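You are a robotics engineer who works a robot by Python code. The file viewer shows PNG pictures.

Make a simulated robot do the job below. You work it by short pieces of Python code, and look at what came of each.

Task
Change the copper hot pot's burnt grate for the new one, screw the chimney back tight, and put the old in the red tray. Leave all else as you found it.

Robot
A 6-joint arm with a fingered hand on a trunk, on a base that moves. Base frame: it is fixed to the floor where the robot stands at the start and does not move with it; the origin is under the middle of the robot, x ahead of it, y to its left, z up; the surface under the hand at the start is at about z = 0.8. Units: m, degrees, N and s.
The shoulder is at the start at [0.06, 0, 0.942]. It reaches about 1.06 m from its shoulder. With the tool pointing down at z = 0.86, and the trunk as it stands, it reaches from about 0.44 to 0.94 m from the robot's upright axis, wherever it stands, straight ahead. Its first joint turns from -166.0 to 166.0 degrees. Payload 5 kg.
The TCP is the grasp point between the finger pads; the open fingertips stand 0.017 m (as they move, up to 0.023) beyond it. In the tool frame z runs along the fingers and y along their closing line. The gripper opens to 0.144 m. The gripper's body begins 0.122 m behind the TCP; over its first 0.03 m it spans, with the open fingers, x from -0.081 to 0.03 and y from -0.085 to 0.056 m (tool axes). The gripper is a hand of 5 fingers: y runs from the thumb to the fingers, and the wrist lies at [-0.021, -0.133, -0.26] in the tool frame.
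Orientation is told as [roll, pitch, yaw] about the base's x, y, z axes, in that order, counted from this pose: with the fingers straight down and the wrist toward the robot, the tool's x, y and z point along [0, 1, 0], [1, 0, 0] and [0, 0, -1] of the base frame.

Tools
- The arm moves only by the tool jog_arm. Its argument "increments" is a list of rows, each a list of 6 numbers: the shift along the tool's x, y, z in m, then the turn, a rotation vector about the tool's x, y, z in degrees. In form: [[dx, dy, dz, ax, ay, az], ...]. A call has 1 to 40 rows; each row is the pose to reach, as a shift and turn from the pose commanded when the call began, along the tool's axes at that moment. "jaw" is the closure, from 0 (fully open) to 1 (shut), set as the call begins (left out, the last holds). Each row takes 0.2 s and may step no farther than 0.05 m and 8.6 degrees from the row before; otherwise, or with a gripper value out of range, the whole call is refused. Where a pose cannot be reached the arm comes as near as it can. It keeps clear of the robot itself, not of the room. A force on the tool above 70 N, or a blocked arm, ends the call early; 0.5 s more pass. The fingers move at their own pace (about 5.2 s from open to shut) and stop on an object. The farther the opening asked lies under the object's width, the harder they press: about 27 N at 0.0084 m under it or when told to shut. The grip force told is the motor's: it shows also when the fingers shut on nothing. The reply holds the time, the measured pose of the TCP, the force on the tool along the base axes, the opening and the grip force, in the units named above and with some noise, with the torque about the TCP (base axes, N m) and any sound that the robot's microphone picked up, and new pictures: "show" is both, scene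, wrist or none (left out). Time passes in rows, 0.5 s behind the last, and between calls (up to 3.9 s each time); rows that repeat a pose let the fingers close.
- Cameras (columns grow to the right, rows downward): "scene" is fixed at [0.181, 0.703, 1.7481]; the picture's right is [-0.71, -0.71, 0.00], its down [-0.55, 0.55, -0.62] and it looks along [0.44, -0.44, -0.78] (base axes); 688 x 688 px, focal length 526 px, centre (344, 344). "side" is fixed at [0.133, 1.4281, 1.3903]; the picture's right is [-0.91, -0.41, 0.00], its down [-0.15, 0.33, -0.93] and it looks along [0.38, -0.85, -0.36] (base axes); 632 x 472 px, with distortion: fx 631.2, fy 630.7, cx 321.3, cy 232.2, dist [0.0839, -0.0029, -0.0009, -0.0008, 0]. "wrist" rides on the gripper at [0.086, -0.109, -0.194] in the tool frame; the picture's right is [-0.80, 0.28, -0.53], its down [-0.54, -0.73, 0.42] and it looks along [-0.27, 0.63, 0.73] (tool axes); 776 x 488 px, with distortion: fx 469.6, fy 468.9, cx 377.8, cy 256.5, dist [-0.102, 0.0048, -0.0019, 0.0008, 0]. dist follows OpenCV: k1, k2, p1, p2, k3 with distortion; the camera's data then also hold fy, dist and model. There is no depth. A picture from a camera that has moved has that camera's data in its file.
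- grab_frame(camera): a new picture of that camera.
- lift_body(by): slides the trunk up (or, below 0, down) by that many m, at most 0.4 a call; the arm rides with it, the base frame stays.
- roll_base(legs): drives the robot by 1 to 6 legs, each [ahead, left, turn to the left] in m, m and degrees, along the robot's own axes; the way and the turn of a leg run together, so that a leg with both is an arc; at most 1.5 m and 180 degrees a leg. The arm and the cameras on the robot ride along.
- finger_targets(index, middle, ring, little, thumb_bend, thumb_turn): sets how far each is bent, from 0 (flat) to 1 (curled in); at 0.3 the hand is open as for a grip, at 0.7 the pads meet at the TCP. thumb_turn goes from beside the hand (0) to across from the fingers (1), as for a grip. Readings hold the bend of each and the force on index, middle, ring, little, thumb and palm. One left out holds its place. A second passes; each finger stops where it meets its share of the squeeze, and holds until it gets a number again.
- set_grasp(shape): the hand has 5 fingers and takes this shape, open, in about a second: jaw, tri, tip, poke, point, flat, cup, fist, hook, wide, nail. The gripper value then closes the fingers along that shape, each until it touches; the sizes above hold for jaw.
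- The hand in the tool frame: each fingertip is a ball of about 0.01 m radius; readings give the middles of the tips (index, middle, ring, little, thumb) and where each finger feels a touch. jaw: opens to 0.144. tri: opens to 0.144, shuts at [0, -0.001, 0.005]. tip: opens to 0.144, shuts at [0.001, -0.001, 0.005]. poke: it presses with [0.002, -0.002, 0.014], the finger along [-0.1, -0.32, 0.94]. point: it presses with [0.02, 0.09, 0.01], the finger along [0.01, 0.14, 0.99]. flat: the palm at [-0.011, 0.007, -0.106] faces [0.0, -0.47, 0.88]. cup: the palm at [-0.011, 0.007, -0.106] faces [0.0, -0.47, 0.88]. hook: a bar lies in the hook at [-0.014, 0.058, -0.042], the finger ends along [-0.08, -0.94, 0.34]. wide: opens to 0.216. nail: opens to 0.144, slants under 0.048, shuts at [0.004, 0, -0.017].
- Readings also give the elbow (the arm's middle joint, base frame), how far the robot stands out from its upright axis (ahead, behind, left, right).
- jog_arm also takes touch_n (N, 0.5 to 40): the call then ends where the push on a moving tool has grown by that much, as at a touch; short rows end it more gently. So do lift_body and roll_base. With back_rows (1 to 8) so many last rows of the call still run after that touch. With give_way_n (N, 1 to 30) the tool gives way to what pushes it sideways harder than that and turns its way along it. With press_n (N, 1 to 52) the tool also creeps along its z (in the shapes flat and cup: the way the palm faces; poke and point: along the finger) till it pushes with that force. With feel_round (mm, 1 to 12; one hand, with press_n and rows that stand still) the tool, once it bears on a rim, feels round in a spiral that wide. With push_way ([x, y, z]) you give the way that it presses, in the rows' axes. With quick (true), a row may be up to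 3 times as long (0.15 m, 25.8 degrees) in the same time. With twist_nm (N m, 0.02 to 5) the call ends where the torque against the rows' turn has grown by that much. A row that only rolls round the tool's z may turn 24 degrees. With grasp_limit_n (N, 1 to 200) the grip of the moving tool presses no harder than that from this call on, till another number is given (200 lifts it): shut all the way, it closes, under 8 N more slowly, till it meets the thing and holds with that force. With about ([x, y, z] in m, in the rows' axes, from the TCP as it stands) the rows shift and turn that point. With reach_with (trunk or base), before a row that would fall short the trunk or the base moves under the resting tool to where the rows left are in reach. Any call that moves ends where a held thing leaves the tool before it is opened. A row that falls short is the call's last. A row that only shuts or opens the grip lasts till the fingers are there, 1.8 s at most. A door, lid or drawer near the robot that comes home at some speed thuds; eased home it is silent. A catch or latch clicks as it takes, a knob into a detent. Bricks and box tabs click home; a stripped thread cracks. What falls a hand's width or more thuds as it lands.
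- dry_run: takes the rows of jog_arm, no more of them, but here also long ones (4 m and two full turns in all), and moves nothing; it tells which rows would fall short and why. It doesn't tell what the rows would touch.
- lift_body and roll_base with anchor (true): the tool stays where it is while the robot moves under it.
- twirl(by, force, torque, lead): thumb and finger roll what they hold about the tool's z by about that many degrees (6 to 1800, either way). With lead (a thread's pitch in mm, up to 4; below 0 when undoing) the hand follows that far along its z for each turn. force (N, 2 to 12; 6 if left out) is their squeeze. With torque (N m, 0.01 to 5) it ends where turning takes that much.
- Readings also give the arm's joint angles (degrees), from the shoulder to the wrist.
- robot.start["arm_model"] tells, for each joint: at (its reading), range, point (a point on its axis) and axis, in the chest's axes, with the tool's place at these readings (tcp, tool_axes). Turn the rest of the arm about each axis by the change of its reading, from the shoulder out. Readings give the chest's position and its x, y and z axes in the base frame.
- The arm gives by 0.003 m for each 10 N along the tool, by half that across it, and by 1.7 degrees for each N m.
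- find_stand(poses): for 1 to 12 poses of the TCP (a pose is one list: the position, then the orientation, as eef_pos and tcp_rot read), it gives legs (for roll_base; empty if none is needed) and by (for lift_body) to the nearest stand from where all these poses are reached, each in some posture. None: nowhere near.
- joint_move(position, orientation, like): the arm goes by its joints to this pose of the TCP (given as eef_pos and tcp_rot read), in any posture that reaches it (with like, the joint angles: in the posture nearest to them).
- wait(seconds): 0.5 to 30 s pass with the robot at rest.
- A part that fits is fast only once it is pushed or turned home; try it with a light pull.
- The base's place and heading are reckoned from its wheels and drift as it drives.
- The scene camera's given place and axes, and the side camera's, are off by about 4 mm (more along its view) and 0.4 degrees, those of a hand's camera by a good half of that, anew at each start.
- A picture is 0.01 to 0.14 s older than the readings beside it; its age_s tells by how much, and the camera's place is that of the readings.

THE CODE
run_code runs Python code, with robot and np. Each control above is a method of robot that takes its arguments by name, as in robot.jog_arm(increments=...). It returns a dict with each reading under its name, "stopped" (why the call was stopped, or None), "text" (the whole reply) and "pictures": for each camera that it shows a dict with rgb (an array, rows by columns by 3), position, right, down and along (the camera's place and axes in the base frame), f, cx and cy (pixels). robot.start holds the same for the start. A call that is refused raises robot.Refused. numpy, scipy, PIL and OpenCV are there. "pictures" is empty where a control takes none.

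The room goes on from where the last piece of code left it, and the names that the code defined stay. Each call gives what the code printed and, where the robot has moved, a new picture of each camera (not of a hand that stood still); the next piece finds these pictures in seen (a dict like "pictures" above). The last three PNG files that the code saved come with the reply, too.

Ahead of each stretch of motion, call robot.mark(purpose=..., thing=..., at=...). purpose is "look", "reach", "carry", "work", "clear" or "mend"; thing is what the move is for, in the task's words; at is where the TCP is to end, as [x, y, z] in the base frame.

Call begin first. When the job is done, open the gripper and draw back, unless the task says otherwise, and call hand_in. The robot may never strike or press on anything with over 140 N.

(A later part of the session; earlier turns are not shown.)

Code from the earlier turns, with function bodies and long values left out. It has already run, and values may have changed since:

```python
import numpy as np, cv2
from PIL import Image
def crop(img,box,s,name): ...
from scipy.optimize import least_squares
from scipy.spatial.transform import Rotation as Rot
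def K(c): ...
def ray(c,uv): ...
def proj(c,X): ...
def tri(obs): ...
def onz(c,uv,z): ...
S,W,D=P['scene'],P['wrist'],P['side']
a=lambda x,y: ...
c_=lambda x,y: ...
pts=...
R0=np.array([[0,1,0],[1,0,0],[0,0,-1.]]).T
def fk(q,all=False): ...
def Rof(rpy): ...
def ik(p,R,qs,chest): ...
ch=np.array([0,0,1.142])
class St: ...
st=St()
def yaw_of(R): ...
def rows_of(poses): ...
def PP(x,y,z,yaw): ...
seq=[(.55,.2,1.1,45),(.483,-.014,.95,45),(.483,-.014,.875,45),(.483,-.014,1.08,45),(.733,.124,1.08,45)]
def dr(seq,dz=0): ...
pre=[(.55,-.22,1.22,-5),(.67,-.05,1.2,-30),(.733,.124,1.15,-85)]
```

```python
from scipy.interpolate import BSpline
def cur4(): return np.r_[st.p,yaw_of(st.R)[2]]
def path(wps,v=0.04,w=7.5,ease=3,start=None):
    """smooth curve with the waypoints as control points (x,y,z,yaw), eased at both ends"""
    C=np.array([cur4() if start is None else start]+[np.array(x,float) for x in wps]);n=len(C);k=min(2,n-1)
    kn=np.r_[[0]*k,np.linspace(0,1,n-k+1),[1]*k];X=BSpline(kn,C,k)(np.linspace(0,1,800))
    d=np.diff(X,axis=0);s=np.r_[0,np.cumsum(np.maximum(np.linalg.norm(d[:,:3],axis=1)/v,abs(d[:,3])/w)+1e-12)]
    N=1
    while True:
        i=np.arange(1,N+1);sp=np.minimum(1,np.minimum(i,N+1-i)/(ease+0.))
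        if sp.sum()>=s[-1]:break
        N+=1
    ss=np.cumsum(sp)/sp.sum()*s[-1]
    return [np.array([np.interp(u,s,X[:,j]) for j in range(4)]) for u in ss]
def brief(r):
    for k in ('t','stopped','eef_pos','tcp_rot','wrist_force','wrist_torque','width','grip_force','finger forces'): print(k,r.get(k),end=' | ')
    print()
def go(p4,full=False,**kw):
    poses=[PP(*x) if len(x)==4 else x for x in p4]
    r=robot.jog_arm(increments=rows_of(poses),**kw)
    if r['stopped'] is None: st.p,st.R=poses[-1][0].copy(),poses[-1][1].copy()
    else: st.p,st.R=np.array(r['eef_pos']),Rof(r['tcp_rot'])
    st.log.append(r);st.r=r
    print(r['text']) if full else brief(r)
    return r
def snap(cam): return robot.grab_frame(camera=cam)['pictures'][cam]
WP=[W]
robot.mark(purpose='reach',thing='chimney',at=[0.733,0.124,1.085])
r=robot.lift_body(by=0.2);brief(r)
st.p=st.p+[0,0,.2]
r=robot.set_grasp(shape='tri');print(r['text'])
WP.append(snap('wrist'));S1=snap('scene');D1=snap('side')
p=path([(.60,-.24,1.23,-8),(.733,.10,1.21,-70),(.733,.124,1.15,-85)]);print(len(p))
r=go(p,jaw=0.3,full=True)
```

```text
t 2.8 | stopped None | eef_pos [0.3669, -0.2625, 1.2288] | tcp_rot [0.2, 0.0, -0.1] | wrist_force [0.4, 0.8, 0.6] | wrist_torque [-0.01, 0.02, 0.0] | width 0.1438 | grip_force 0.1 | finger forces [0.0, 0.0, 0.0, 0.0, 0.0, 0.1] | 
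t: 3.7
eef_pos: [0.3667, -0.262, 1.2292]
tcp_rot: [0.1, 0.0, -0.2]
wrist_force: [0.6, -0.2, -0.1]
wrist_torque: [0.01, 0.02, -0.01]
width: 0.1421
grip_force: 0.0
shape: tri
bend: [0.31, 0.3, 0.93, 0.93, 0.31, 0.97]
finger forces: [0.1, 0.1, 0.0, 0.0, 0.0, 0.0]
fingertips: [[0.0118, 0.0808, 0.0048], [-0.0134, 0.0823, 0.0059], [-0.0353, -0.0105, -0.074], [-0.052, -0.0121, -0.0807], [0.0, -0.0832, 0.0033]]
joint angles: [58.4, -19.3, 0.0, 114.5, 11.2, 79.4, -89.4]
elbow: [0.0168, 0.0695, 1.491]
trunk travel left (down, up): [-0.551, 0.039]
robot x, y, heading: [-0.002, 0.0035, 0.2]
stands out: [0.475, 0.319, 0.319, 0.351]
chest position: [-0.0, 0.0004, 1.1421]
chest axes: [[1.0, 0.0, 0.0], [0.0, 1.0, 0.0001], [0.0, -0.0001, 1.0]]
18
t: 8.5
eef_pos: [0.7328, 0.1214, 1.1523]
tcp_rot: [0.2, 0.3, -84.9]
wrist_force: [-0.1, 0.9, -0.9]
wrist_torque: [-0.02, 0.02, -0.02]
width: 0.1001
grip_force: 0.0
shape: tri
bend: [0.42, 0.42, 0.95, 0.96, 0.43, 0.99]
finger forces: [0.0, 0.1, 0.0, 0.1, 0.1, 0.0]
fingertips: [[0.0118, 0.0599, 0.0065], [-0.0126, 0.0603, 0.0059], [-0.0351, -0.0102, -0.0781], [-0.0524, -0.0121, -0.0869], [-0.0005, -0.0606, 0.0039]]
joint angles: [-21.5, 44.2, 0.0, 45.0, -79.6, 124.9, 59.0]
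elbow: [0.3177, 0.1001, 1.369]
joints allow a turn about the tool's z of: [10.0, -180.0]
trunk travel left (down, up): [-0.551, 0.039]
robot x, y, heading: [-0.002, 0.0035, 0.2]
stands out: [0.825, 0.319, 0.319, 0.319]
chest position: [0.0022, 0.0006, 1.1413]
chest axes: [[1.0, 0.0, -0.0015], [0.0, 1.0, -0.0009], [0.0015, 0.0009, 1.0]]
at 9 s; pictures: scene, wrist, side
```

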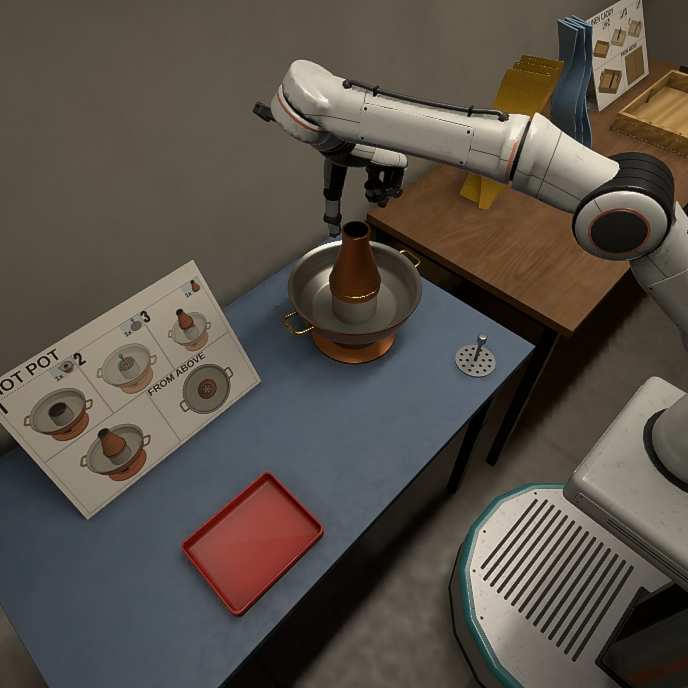

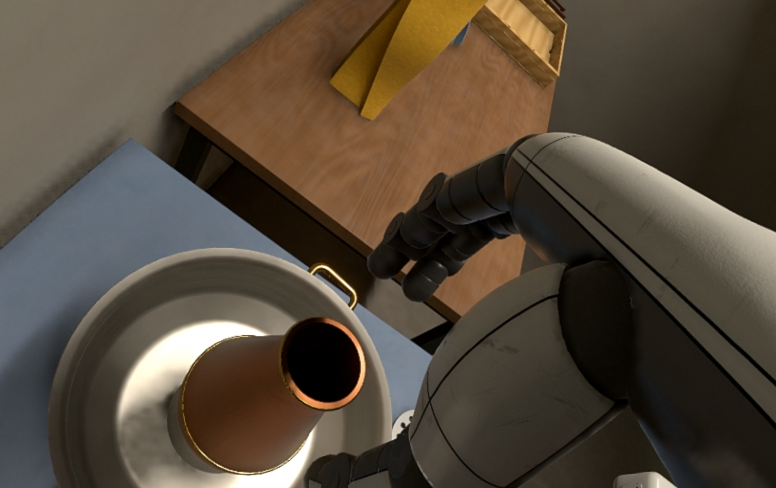

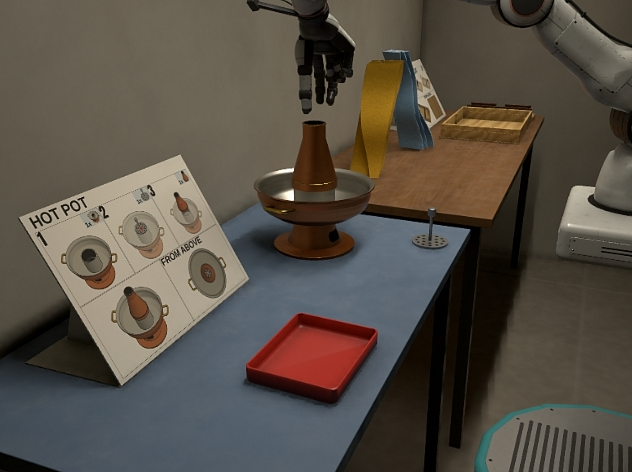

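```python
W2=seen['wrist'];S2=seen['scene'];D2=seen['side'];r2=st.r;WP.append(W2)
print({a:b for a,b in W2.items() if a!='rgb'})
def tips(r): return np.array(r['eef_pos'])+np.array(r['fingertips'])@Rof(r['tcp_rot']).T
def circ(c,r,n=60): t=np.linspace(0,2*np.pi,n);return np.array(c)+r*np.stack([np.cos(t),np.sin(t),0*t],1)
def view(c,box,s,name,curves=(),dots=(),gain=1):
    img=c['rgb'] if gain==1 else (255*(c['rgb']/255.)**(1/gain)).astype(np.uint8)
    im=Image.fromarray(img).crop(box);im=np.array(im.resize((im.width*s,im.height*s),Image.LANCZOS))
    f=lambda X:((proj(c,X)-box[:2]+.5)*s).round().astype(np.int32)
    for X in curves: cv2.polylines(im,[f(X)],False,(0,255,0),1,cv2.LINE_AA)
    for X in dots:
        for u in f(X): cv2.circle(im,tuple(map(int,u)),3,(255,0,255),-1)
    Image.fromarray(im).save(name)
view(W2,(150,220,460,488),4,'a.png',[circ([.735,.1215,1.0993],.0275)],[tips(r2)],1.4)
view(S2,(300,150,440,320),7,'b.png',[circ([.735,.1215,1.0993],.0275)],[tips(r2)],1.6)
Image.fromarray(WP[1]['rgb']).save('c.png')
```

```text
{'position': array([0.8079, 0.236 , 1.3467]), 'right': array([-0.7689, -0.3534,  0.5327]), 'down': array([-0.6031,  0.6776, -0.421 ]), 'along': array([-0.2122, -0.645 , -0.7341]), 'f': 469.6, 'cx': 377.8, 'cy': 256.5, 'fy': 468.9, 'dist': array([-0.102 ,  0.0048, -0.0019,  0.0008,  0.    ]), 'model': 'radial', 'age_s': 0.041}
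at 9 s; pictures: a.png, b.png, c.png
```

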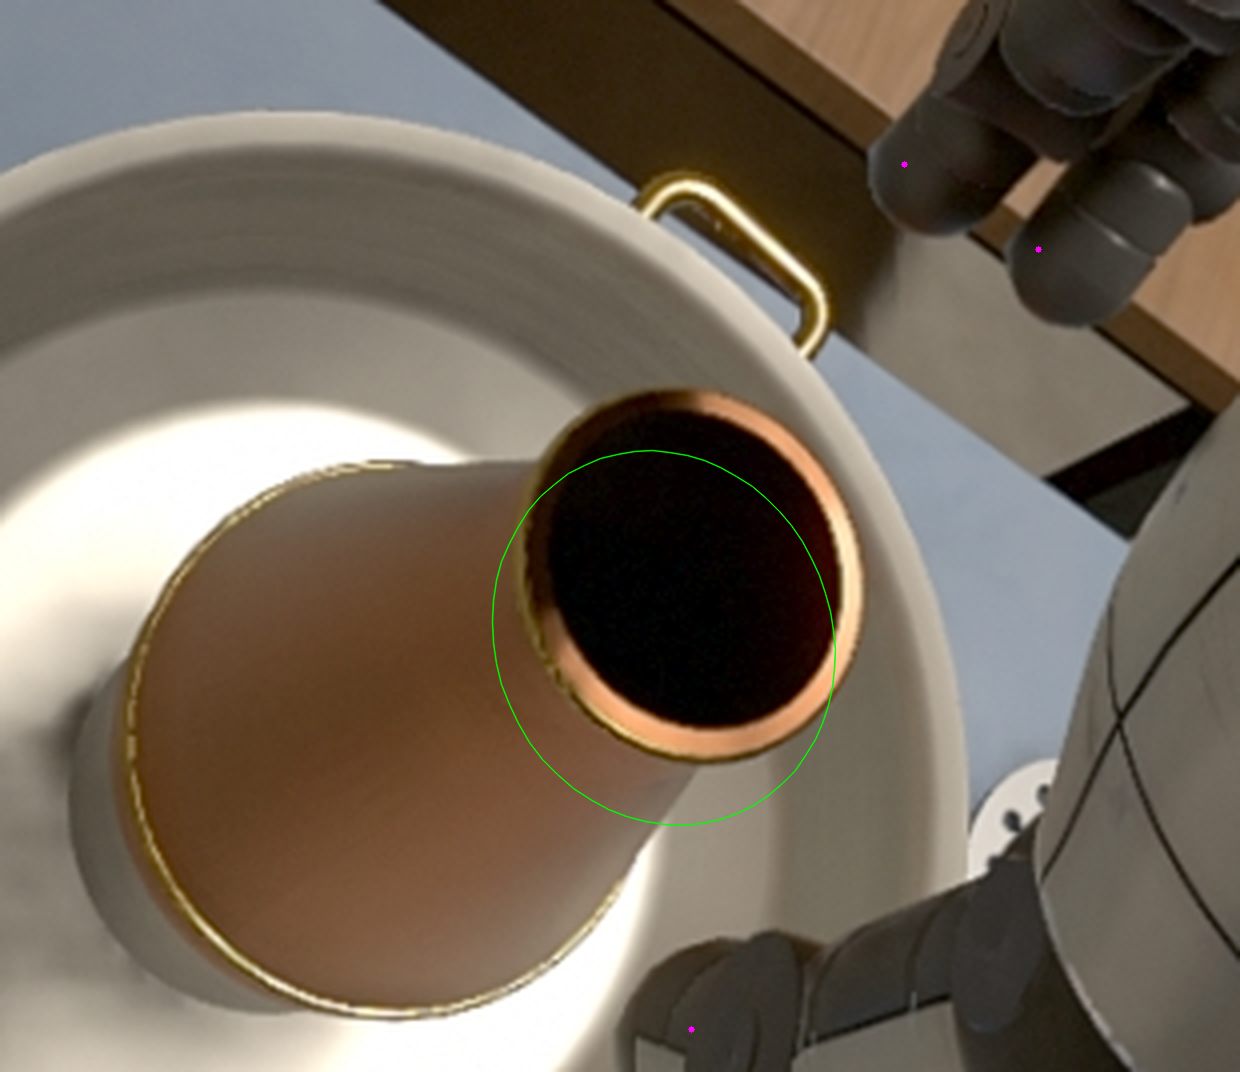

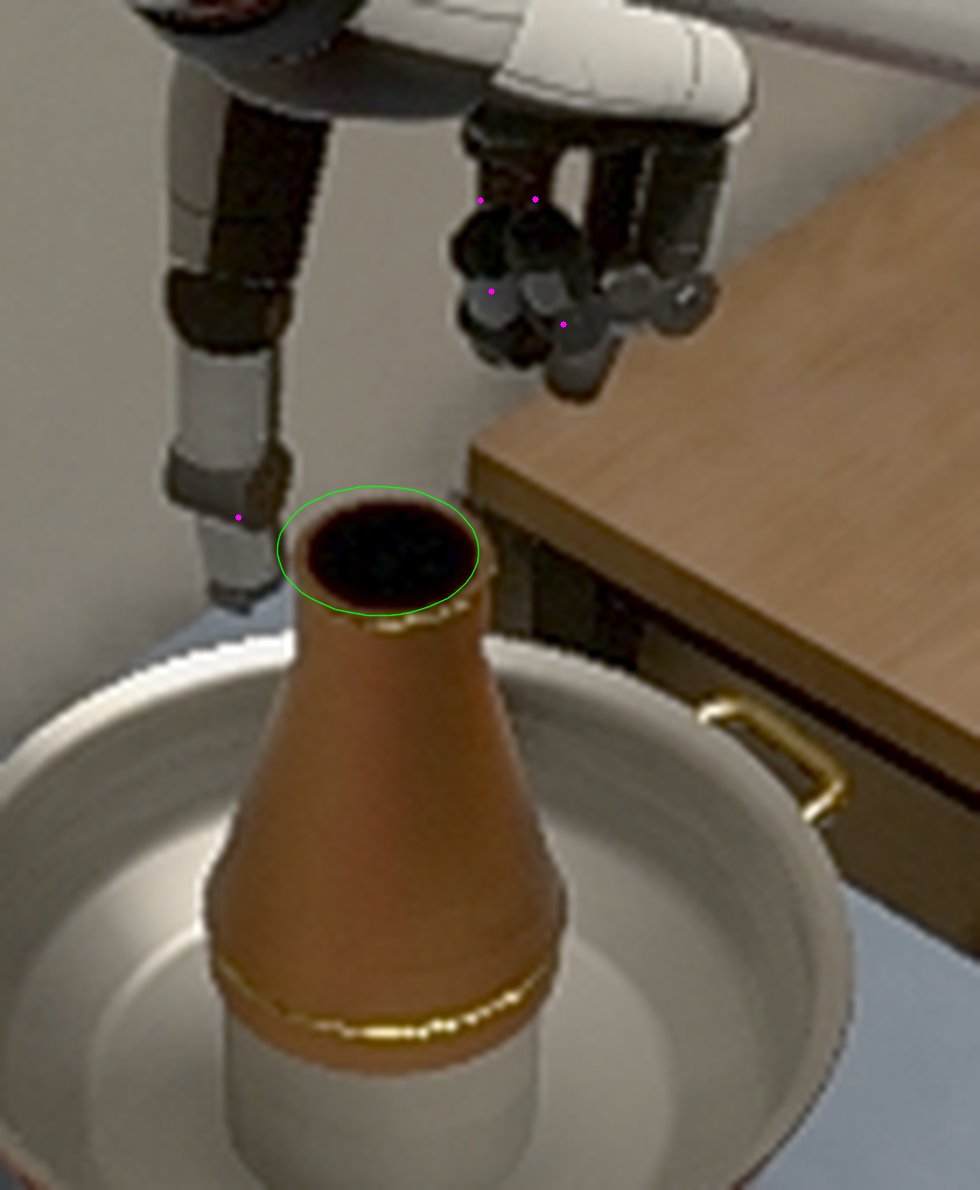

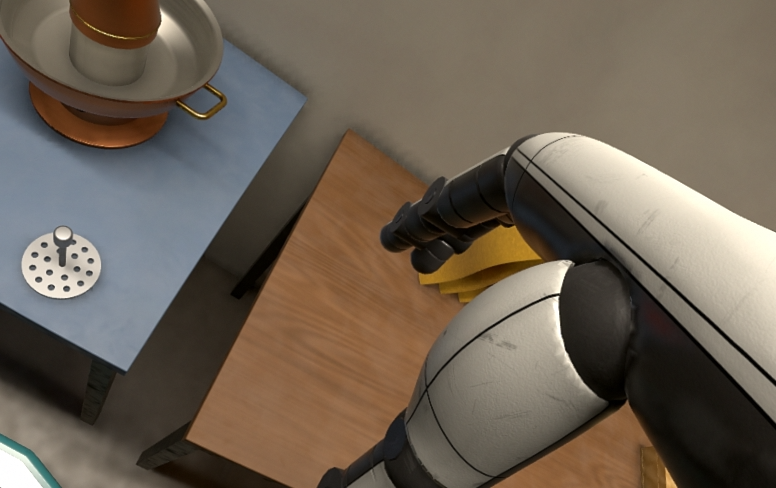

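```python
W0,W1=WP[0],WP[1]
CAM={'S':S,'D':D,'W0':W0,'W1':W1,'W2':W2}
cand=[('bluefar','W0',357,22),('bluefar','W1',306,97),('bluefar','W2',131,138),
('brfar','W0',405,60),('brfar','W1',348,129),('brfar','W2',176,101),('brfar','S',367,214),
('bluenear','W0',152,321),('bluenear','W1',127,371),('bluenear','S',534,346),('bluenear','D',470,230),
('brnear','W0',233,415),('brnear','W1',187,440),('brnear','S',571,331),('brnear','D',492,220),
('knob','W0',70,116),('knob','W1',63,233),('grate','W1',62,264),('grate','W0',66,176),('ctop','D',314,123)]
def mosaic(cand,name,h=12,s=10,nc=5):
    T=[]
    for n,k,u,v in cand:
        img=(255*(CAM[k]['rgb']/255.)**(1/1.5)).astype(np.uint8)
        im=np.array(Image.fromarray(img).crop((u-h,v-h,u+h+1,v+h+1)).resize(((2*h+1)*s,)*2,Image.BICUBIC))
        m=int((h+.5)*s);cv2.drawMarker(im,(m,m),(0,255,0),cv2.MARKER_CROSS,20,1)
        cv2.putText(im,f'{n} {k} {u},{v}',(2,14),0,.5,(255,255,0),1);T.append(im)
    while len(T)%nc:T.append(0*T[0])
    Image.fromarray(np.vstack([np.hstack(T[i:i+nc]) for i in range(0,len(T),nc)])).save(name)
mosaic(cand,'a.png')
view(W1,(0,0,250,170),5,'b.png',gain=1.4)
view(D2,(280,40,370,140),10,'c.png',[],[tips(r2)],1.6)
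```

```text
at 9 s; pictures: a.png, b.png, c.png
```

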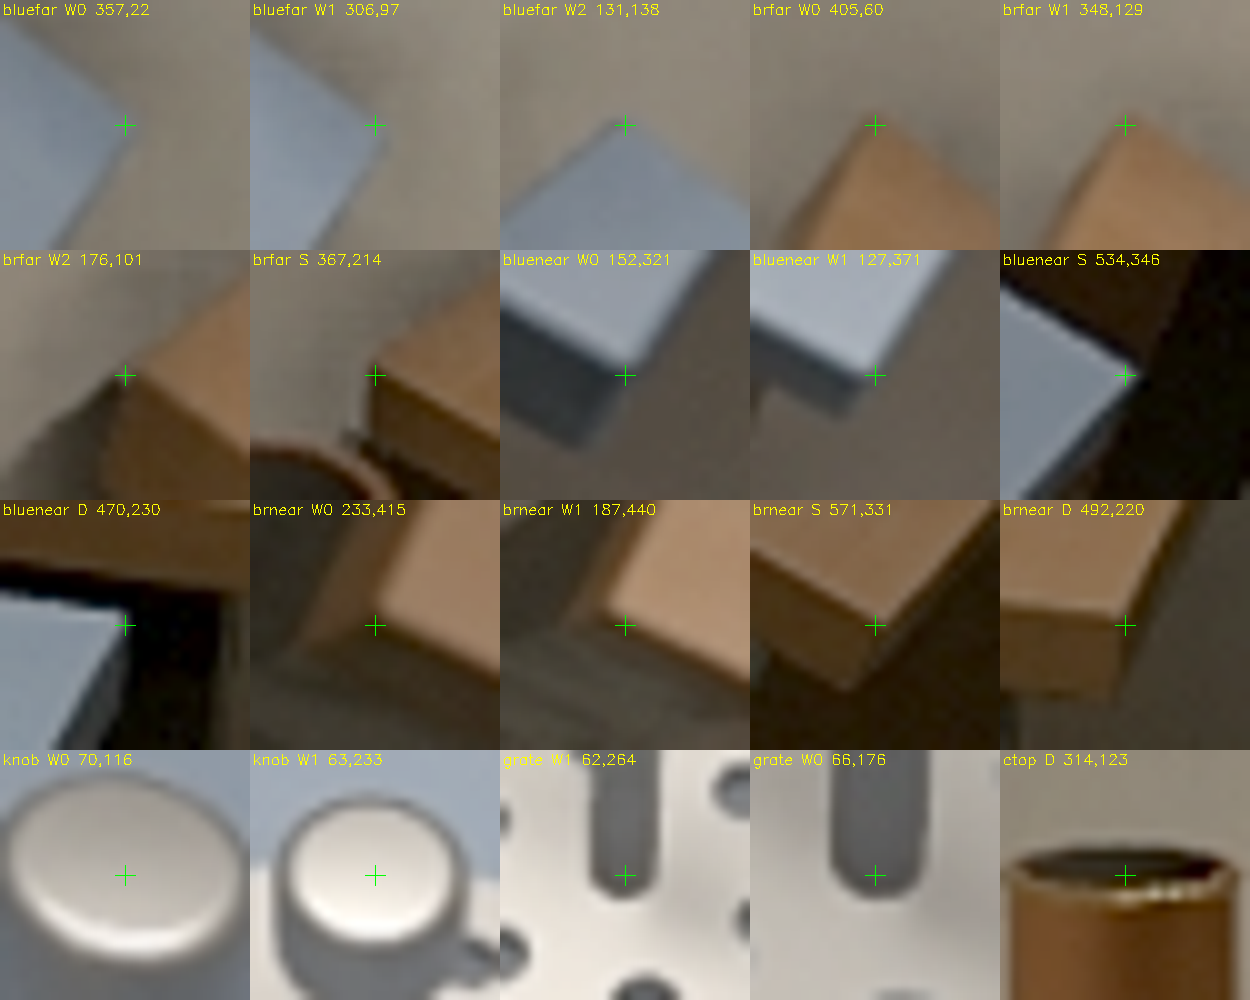

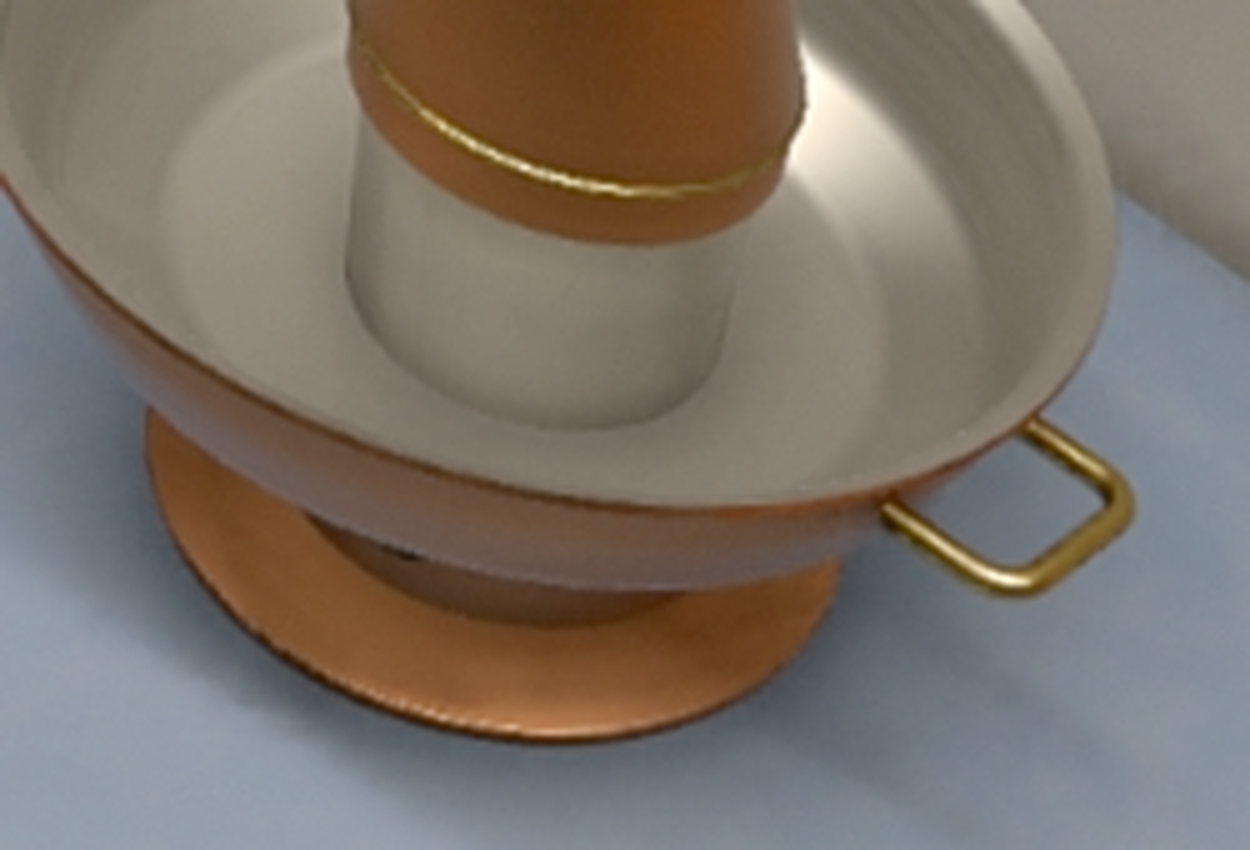

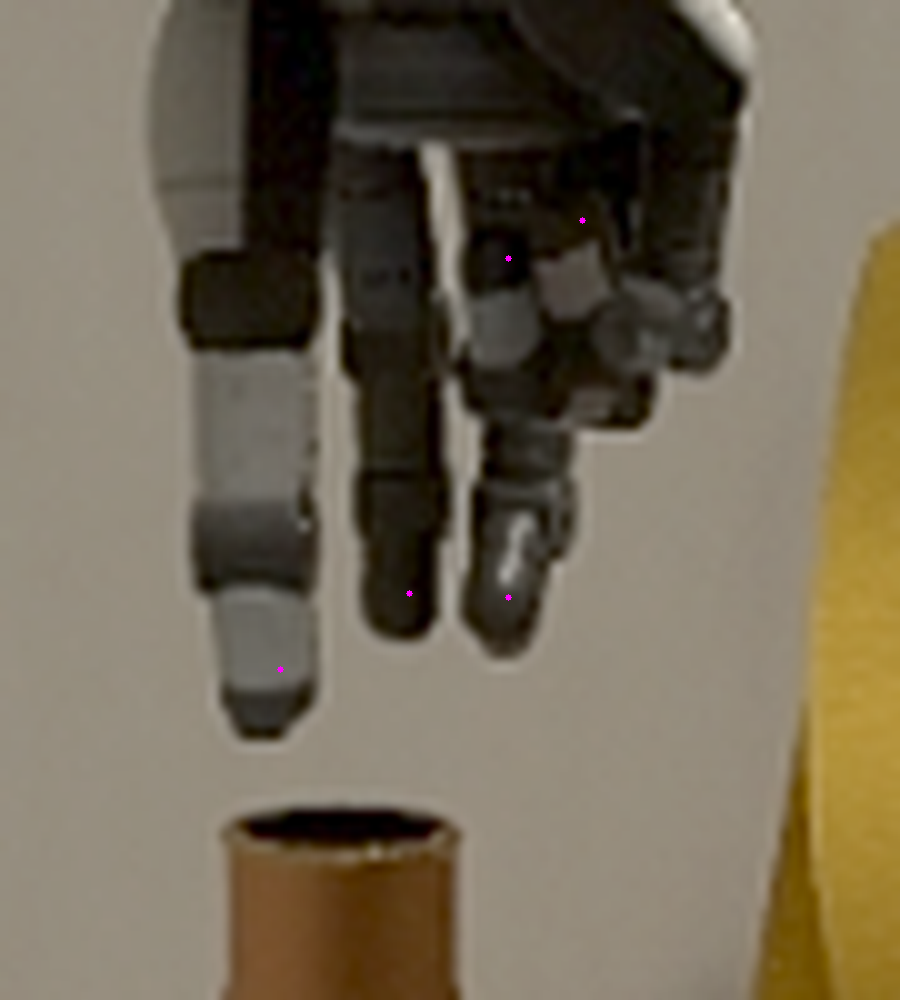

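```python
def Z(x0,y0,s): return lambda L:[(x0+x/s-.5,y0+y/s-.5) for x,y in L]
zS=Z(270,200,5);zD=Z(240,100,5);zW2=Z(150,220,4);zW1=Z(0,0,5);zW0=Z(0,0,5)
OBS=[('bluefar','W0',(358.3,22.2)),('bluefar','W1',(307.6,97.8)),('bluefar','W2',(130.5,137.1)),
('brfar','W0',(404.8,58.7)),('brfar','W1',(348.3,127.7)),('brfar','W2',(177.3,101)),('brfar','S',(366.6,213)),
('bluenear','W0',(152,320.8)),('bluenear','W1',(126.2,371)),('bluenear','S',(535.4,346)),('bluenear','D',(470.3,229.2)),
('brnear','W0',(232.8,413.8)),('brnear','W1',(184.8,438.5)),('brnear','S',(571.4,330.6)),('brnear','D',(491.8,219)),
('knob','W0',(70,115.2)),('knob','W1',(62.7,232.6)),('knob','S',a(1065,683)),('knob','D',c_(960,543)),
('grate','W1',(61.8,263.4)),('grate','W0',(66.2,174.8)),('grate','S',a(1028,800)),('grate','D',c_(951,702)),
('ctop','D',(313.9,122)),('ctop','S',Z(300,150,7)([(393,556)])[0]),('ctop','W2',zW2([(695,568)])[0])]
for k,(u,v) in pts.items():
    if k.startswith('card'): OBS+=[(k,'S',u),(k,'D',v)]
CIR=[('rim','W2',zW2([(0,168),(130,125),(270,110),(420,126),(560,175),(700,258),(800,355),(880,470),(935,600),(965,750)])+[(49,420),(57,365)]),
('rim','S',zS([(88,440),(110,350),(170,272),(260,220),(580,222),(680,283),(740,365),(760,440),(735,530),(660,610),(560,655),(430,678),(300,662),(180,605),(110,525)])),
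('rim','W1',zW1([(1022,0),(1085,100),(1115,220),(1090,345),(1000,447),(860,497),(700,512),(500,490),(300,415),(150,325),(30,215)])),
('rim','D',zD([(69,428),(674,430),(371,515),(200,497),(550,496),(200,350),(540,350)])),
('foot','W1',zW1([(145,450),(185,565),(300,670),(450,730),(570,745),(700,718),(800,645),(838,580)])),
('foot','W0',zW0([(215,0),(300,85),(450,175),(600,225),(740,240),(880,212),(980,135),(1013,40)])),
('foot','S',zS([(213,690),(260,768),(340,810),(420,821),(510,806),(590,757),(630,680)])),
('foot','D',zD([(170,718),(573,718),(371,798),(250,780),(500,778)])),
('skirt','W1',zW1([(375,125),(440,185),(520,226),(620,245),(700,237),(760,208)])),
('skirt','S',zS([(330,485),(370,510),(420,519),(480,508),(520,485)])),
('skirt','D',zD([(300,452),(371,459),(440,452)])),
('ring','W2',zW2([(370,464),(250,508),(165,605),(130,740),(160,875),(250,975),(390,1014),(520,982),(600,912)])),
('ring','W1',zW1([(380,70),(450,130),(550,177),(650,192),(740,175)])),
('ring','S',zS([(340,463),(420,488),(500,470)])),('ring','D',zD([(300,417),(371,423),(440,417)])),
('tubebot','W1',zW1([(347,275),(385,355),(470,412),(570,431),(660,410),(715,360)])),
('tubebot','S',zS([(315,560),(360,610),(420,623),(490,605),(530,555)])),
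('tubebot','W2',zW2([(70,800),(100,900),(170,980),(260,1011)])),
('lip','W2',zW2([(680,388),(790,432),(850,520),(864,600),(820,710),(705,763),(600,728),(535,645),(520,560),(570,435)]))]
def adj(c,x):
    B=np.stack([c['right'],c['down'],c['along']],1);U,_,Vt=np.linalg.svd(B);B=U@Vt;B2=B@Rot.from_rotvec(x[3:6]).as_matrix()
    d=dict(c);d['position']=c['position']+B@x[:3];d['right'],d['down'],d['along']=B2.T;return d
def bundle(OBS,CIR,extra=None):
    pn=sorted({o[0] for o in OBS});cn=sorted({o[0] for o in CIR});cs=list(CAM)
    x0={('c',k):np.zeros(6) for k in cs+['mount']}
    for n in pn:x0[('p',n)]=tri([(CAM[k],u) for m,k,u in OBS if m==n])[0]
    for n in cn:x0[('r',n)]=np.array(CI[n])
    x0['ax']=np.array([.733,.12])
    ks=list(x0);sz=np.cumsum([0]+[len(x0[k]) for k in ks])
    un=lambda x:{k:x[sz[i]:sz[i+1]] for i,k in enumerate(ks)}
    def cams(X): return {k:adj(CAM[k],X[('c',k)]+(X[('c','mount')] if k[0]=='W' else 0)) for k in cs}
    def f(x):
        X=un(x);C=cams(X);e=[]
        for k in cs: e+=list(X[('c',k)]/(np.r_[[.0006]*3,[np.radians(.08)]*3] if k[0]=='W' else np.r_[.003,.003,.006,[np.radians(.35)]*3]))
        e+=list(X[('c','mount')]/np.r_[.002,.002,.003,[np.radians(.2)]*3])
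        for n,k,u in OBS:e+=list((proj(C[k],X[('p',n)])[0]-u)/.5)
        for n,k,L in CIR:
            z,rr=X[('r',n)];Q=proj(C[k],circ([*X['ax'],z],rr,361))
            for u in L:
                i=np.argmin(((Q[:-1]+Q[1:])/2-u).__pow__(2).sum(1));t=Q[i+1]-Q[i];w_=u-Q[i];e.append((t[0]*w_[1]-t[1]*w_[0])/np.linalg.norm(t)/.7)
        e+=list((X[('p','ctop')][:2]-X['ax'])/.0005)+list((X[('p','knob')][:2]-X[('p','grate')][:2])/.0003)
        e+=[(X[('p','bluefar')][2]-X[('p','bluenear')][2])/.0005,(X[('p','brfar')][2]-X[('p','brnear')][2])/.0005,(X[('p','ctop')][2]-.001-X[('r','lip')][0])/.001]
        if extra:e+=extra(X,C)
        return np.array(e)
    r=least_squares(f,np.concatenate([x0[k] for k in ks]),x_scale=.001,loss='soft_l1',f_scale=2)
    sd=un(np.sqrt(np.diag(np.linalg.pinv(r.jac.T@r.jac))));X=un(r.x)
    print('rms',np.sqrt((r.fun**2).mean()))
    for k in ks:print(k,X[k],sd[k])
    return X,cams(X)
CI={'rim':[.955,.145],'foot':[.8,.1],'skirt':[.95,.053],'ring':[.965,.053],'tubebot':[.89,.048],'lip':[1.1,.0275]}
X,C=bundle(OBS,CIR)
for k in ('S','D','W2'):print(k,proj(C[k],tips(r2))[[0,1,4]]-proj(CAM[k],tips(r2))[[0,1,4]])
```

```text
rms 0.6276933232665183
('c', 'S') [-0.0001 -0.0018 -0.0012  0.0064 -0.0014 -0.0025] [0.0024 0.0025 0.0034 0.0023 0.002  0.0021]
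('c', 'D') [ 0.0004 -0.0007 -0.0009 -0.0005  0.0025 -0.0029] [0.0027 0.0027 0.0044 0.0023 0.0017 0.0024]
('c', 'W0') [ 0.0001  0.0001  0.0001 -0.      0.0002 -0.0004] [0.0005 0.0005 0.0005 0.0011 0.0011 0.0011]
('c', 'W1') [-0.0003 -0.0001 -0.0001 -0.     -0.001  -0.    ] [0.0006 0.0005 0.0005 0.001  0.0011 0.0011]
('c', 'W2') [-0.     -0.0001  0.     -0.0003  0.0003 -0.0001] [0.0006 0.0006 0.0006 0.0012 0.0013 0.0013]
('c', 'mount') [-0.0032 -0.0007 -0.0004 -0.0021 -0.0029 -0.0039] [0.0017 0.0014 0.002  0.0018 0.0018 0.0019]
('p', 'bluefar') [ 1.0305 -0.1366  0.7973] [0.0016 0.0013 0.0032]
('p', 'bluenear') [ 0.4102 -0.153   0.7973] [0.0011 0.0011 0.0032]
('p', 'brfar') [ 1.0314 -0.2372  0.7974] [0.0016 0.0013 0.0033]
('p', 'brnear') [ 0.3729 -0.2553  0.7973] [0.0012 0.0012 0.0033]
('p', 'card_bl') [0.7651 0.7814 0.8002] [0.0025 0.0028 0.003 ]
('p', 'card_br') [0.7795 0.3631 0.8039] [0.0021 0.0024 0.0032]
('p', 'card_tr') [0.9278 0.3686 1.0636] [0.0024 0.0023 0.0029]
('p', 'ctop') [0.74   0.1142 1.1013] [0.001  0.0011 0.0025]
('p', 'grate') [ 0.4823 -0.015   0.8055] [0.0011 0.0011 0.0029]
('p', 'knob') [ 0.4823 -0.0149  0.8892] [0.0011 0.0011 0.0027]
('r', 'foot') [0.8015 0.0995] [0.0029 0.0005]
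('r', 'lip') [1.1014 0.0281] [0.0025 0.0002]
('r', 'rim') [0.9565 0.1441] [0.0026 0.0004]
('r', 'ring') [0.9699 0.0548] [0.0026 0.0003]
('r', 'skirt') [0.952  0.0547] [0.0028 0.001 ]
('r', 'tubebot') [0.8774 0.0492] [0.0029 0.0004]
ax [0.7397 0.1142] [0.001  0.0011]
S [[1.0738 4.8146]
 [1.0354 4.8258]
 [1.0992 4.6735]]
D [[-1.3873  0.0526]
 [-1.3955  0.09  ]
 [-1.4162  0.0324]]
W2 [[6.7034 0.3952]
 [6.4343 0.4564]
 [7.8152 0.0481]]
at 9 s; pictures: none, as the robot has not moved
```

```python
AXY=X['ax'].copy();XM=X[('c','mount')].copy();XS=X[('c','S')].copy();XD=X[('c','D')].copy()
cw=lambda c:adj(c,XM);cs_=lambda c:adj(c,XS);cd=lambda c:adj(c,XD)
off=st.p-np.array(r2['eef_pos']);print(off)
robot.mark(purpose='reach',thing='chimney',at=[0.740,0.114,1.087])
T=np.r_[AXY,1.087]+off
r=go(path([(T[0],T[1],1.125,-88),(*T,-88)],v=0.02),jaw=0.5)
W3=snap('wrist');r3=r
r=go([cur4()]*2,jaw=1.0,full=True)
view(cw(W3),(200,220,510,488),4,'a.png',[circ([*AXY,1.1014],.0281),circ([*AXY,.9699],.0548)],[tips(r3)],1.4)
```

```text
[ 0.0002  0.0026 -0.0023]
t 10.5 | stopped None | eef_pos [0.7416, 0.116, 1.085] | tcp_rot [-0.3, -0.2, -88.1] | wrist_force [0.6, -0.2, -0.7] | wrist_torque [0.0, 0.01, -0.01] | width 0.071 | grip_force 0.0 | finger forces [0.1, 0.1, 0.0, 0.0, 0.1, 0.0] | 
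t: 12.6
eef_pos: [0.7412, 0.1139, 1.0839]
tcp_rot: [-0.2, -0.1, -88.2]
wrist_force: [0.0, -3.7, 0.4]
mean force: [-0.3, -1.12, -0.01]
wrist_torque: [-0.03, -0.03, -0.02]
width: 0.0425
grip_force: 26.7
shape: tri
bend: [0.57, 0.58, 1.0, 1.0, 0.58, 1.0]
finger forces: [13.6, 13.1, 0.0, 0.0, 23.9, 0.0]
fingertips: [[0.013, 0.0316, 0.0059], [-0.0121, 0.031, 0.0056], [-0.035, -0.009, -0.0889], [-0.0527, -0.0088, -0.0967], [-0.0004, -0.0349, 0.004]]
touch: [[0.0105, 0.0254, 0.006], [-0.0104, 0.0235, 0.006], -, -, [0.0005, -0.026, 0.0041]]
joint angles: [-20.7, 47.4, 0.0, 49.0, -75.0, 118.4, 68.9]
elbow: [0.328, 0.0997, 1.3543]
joints allow a turn about the tool's z of: [10.0, -190.0]
trunk travel left (down, up): [-0.551, 0.039]
robot x, y, heading: [-0.002, 0.0035, 0.2]
stands out: [0.842, 0.319, 0.319, 0.319]
chest position: [0.0023, 0.0004, 1.1413]
chest axes: [[1.0, -0.0001, -0.0016], [0.0001, 1.0, -0.0008], [0.0016, 0.0008, 1.0]]
at 13 s; pictures: scene, wrist, side, a.png
```

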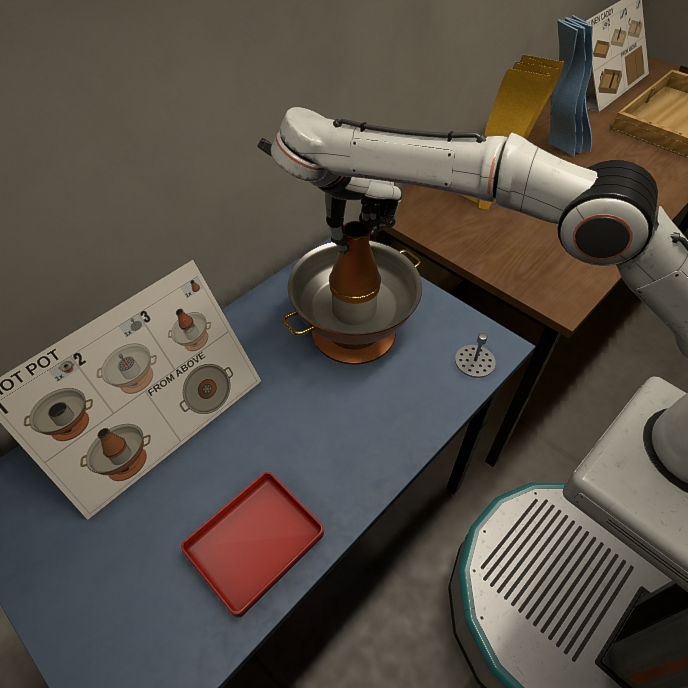

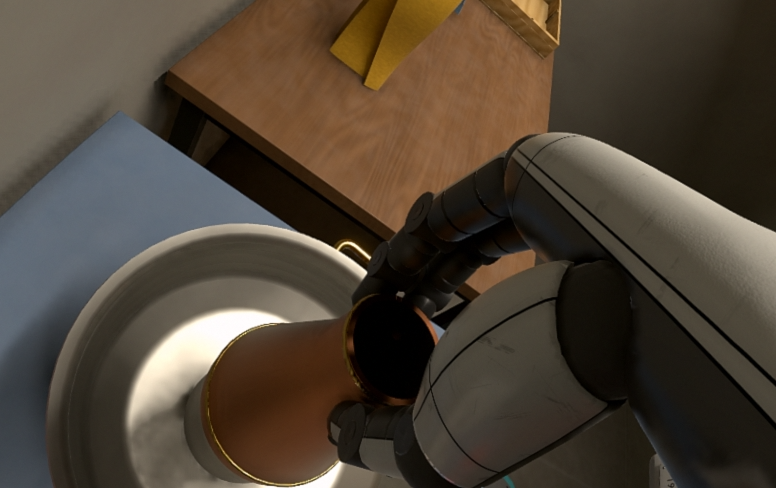

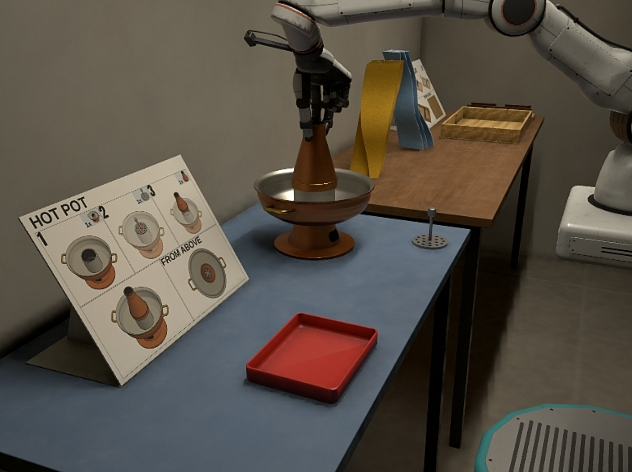

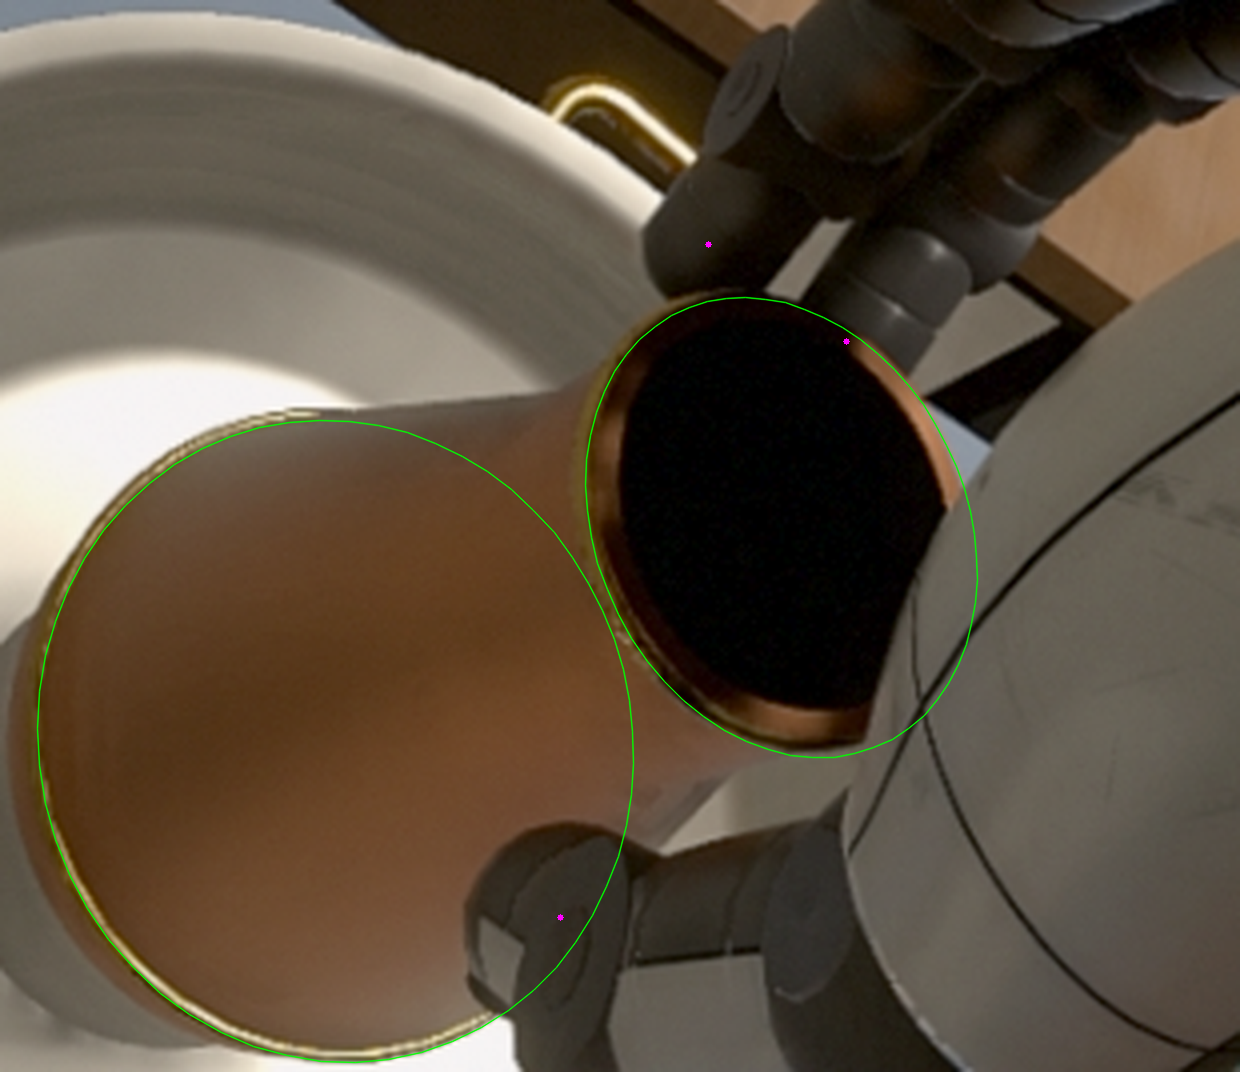

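```python
AXY=np.array([0.7406,0.1142])
robot.mark(purpose='work',thing='chimney',at=[0.741,0.114,1.085])
r=go(path([(*AXY,1.0850,-66)],w=3,ease=2),twist_nm=1.0,full=True)
def potcheck(name='a.png'):
    s=snap('scene');b=(270,200,440,380)
    A=[np.array(Image.fromarray(x['rgb']).crop(b).resize((680,720),Image.LANCZOS)) for x in (S,s)]
    Image.fromarray(np.hstack([A[1],np.clip(3*np.abs(A[0].astype(int)-A[1]),0,255).astype(np.uint8)])).save(name)
potcheck()
```

```text
t: 14.9
eef_pos: [0.7411, 0.1134, 1.084]
tcp_rot: [-0.1, 0.0, -66.3]
wrist_force: [0.9, 0.4, -0.5]
wrist_torque: [0.06, 0.01, -0.23]
width: 0.0417
grip_force: 26.7
shape: tri
bend: [0.58, 0.59, 1.0, 1.0, 0.57, 1.0]
finger forces: [12.8, 16.5, 0.1, 0.0, 25.8, 0.0]
fingertips: [[0.013, 0.0316, 0.0059], [-0.0135, 0.0305, 0.0051], [-0.0352, -0.0059, -0.0931], [-0.0521, -0.008, -0.1005], [0.0014, -0.0346, 0.0036]]
touch: [[0.0085, 0.0261, 0.0054], [-0.0102, 0.0242, 0.0057], -, -, [0.0016, -0.0264, 0.0045]]
joint angles: [-20.5, 35.8, 0.0, 68.0, -65.4, 92.0, 68.6]
elbow: [0.2862, 0.0852, 1.4057]
joints allow a turn about the tool's z of: [30.0, -170.0]
trunk travel left (down, up): [-0.551, 0.039]
robot x, y, heading: [-0.002, 0.0035, 0.2]
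stands out: [0.795, 0.319, 0.319, 0.319]
chest position: [0.0023, 0.0006, 1.1412]
chest axes: [[1.0, 0.0001, -0.0016], [-0.0001, 1.0, -0.0009], [0.0016, 0.0009, 1.0]]
at 15 s; pictures: scene, wrist, side, a.png
```

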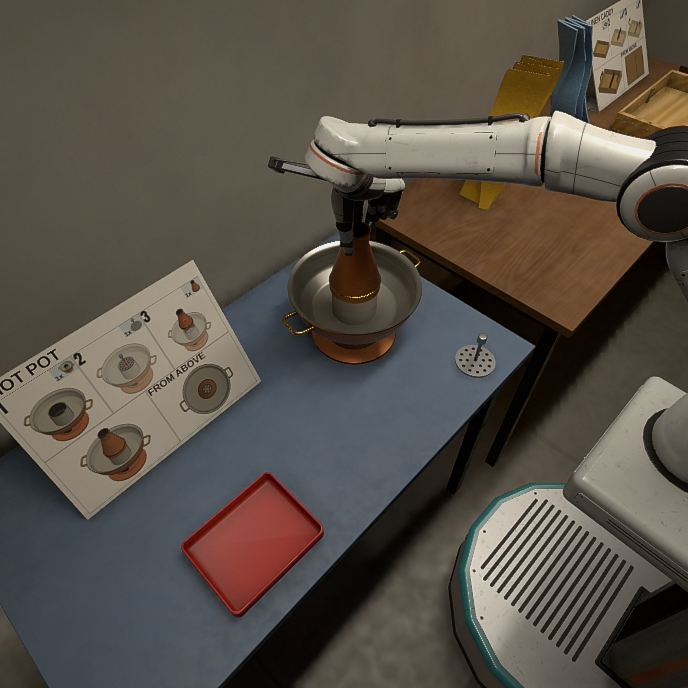

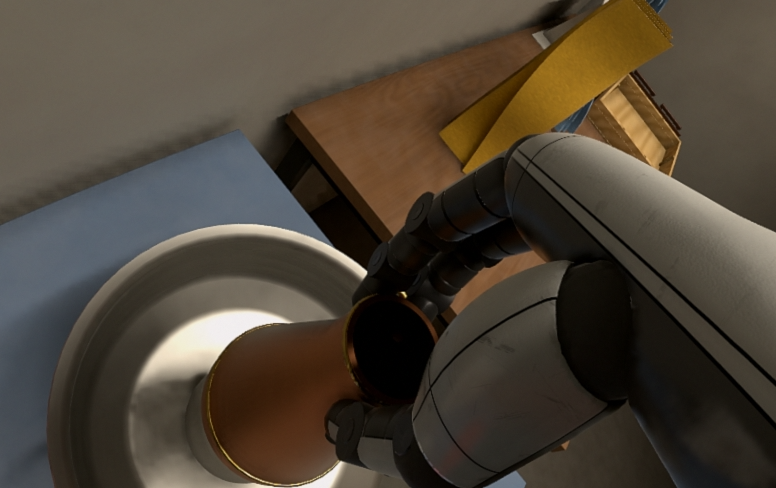

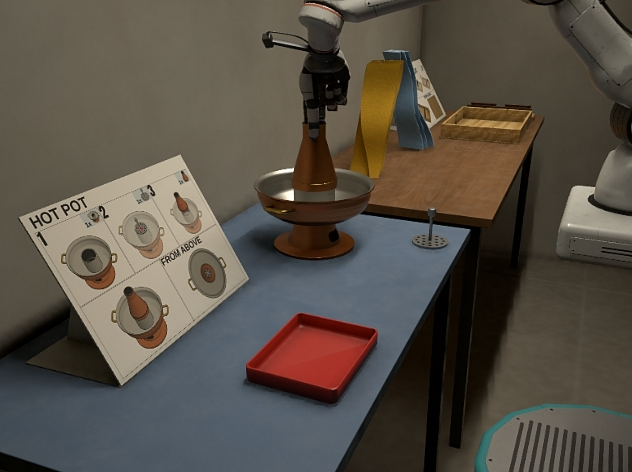

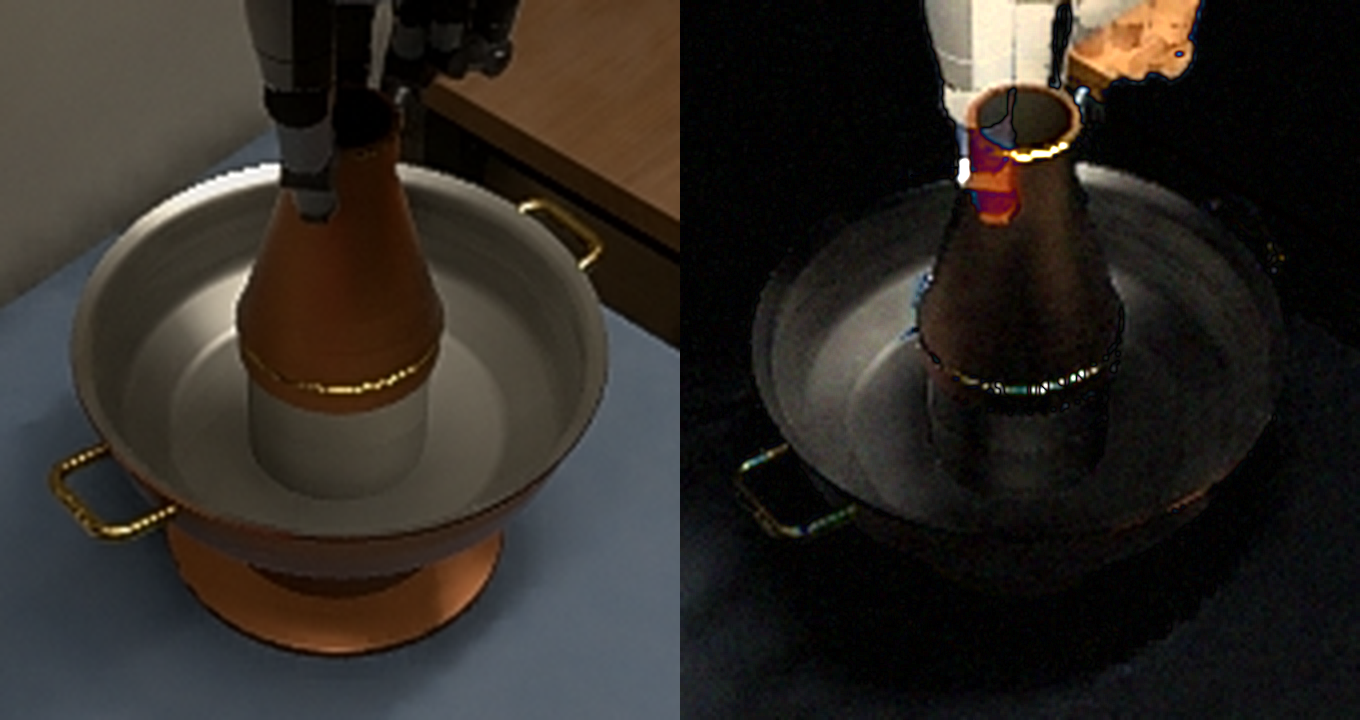

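```python
WG0=seen['wrist']
r=go(path([(*AXY,1.0875,88)],w=8,ease=3),twist_nm=0.6,full=True)
potcheck()
```

```text
t: 19.8
eef_pos: [0.7414, 0.1126, 1.0862]
tcp_rot: [0.0, -0.2, 87.9]
wrist_force: [0.3, 2.5, -1.9]
wrist_torque: [0.06, 0.02, -0.01]
width: 0.0423
grip_force: 26.7
shape: tri
bend: [0.58, 0.59, 1.0, 1.0, 0.57, 1.0]
finger forces: [15.5, 16.3, 0.0, 0.1, 25.4, 0.0]
fingertips: [[0.013, 0.0316, 0.0059], [-0.0132, 0.0314, 0.0049], [-0.0352, -0.0059, -0.0931], [-0.0521, -0.008, -0.1005], [-0.001, -0.033, 0.0039]]
touch: [[0.0089, 0.0265, 0.0057], [-0.0097, 0.0237, 0.0055], -, -, [0.0007, -0.0259, 0.0041]]
joint angles: [1.8, 46.6, 0.0, 50.0, 5.7, 101.9, -125.5]
elbow: [0.3452, -0.0088, 1.357]
joints allow a turn about the tool's z of: [190.0, -10.0]
trunk travel left (down, up): [-0.551, 0.039]
robot x, y, heading: [-0.002, 0.0035, 0.2]
stands out: [0.832, 0.319, 0.319, 0.319]
chest position: [0.0011, 0.001, 1.1416]
chest axes: [[1.0, 0.0, -0.002], [0.0, 1.0, -0.0008], [0.002, 0.0008, 1.0]]
at 20 s; pictures: scene, wrist, side, a.png
```

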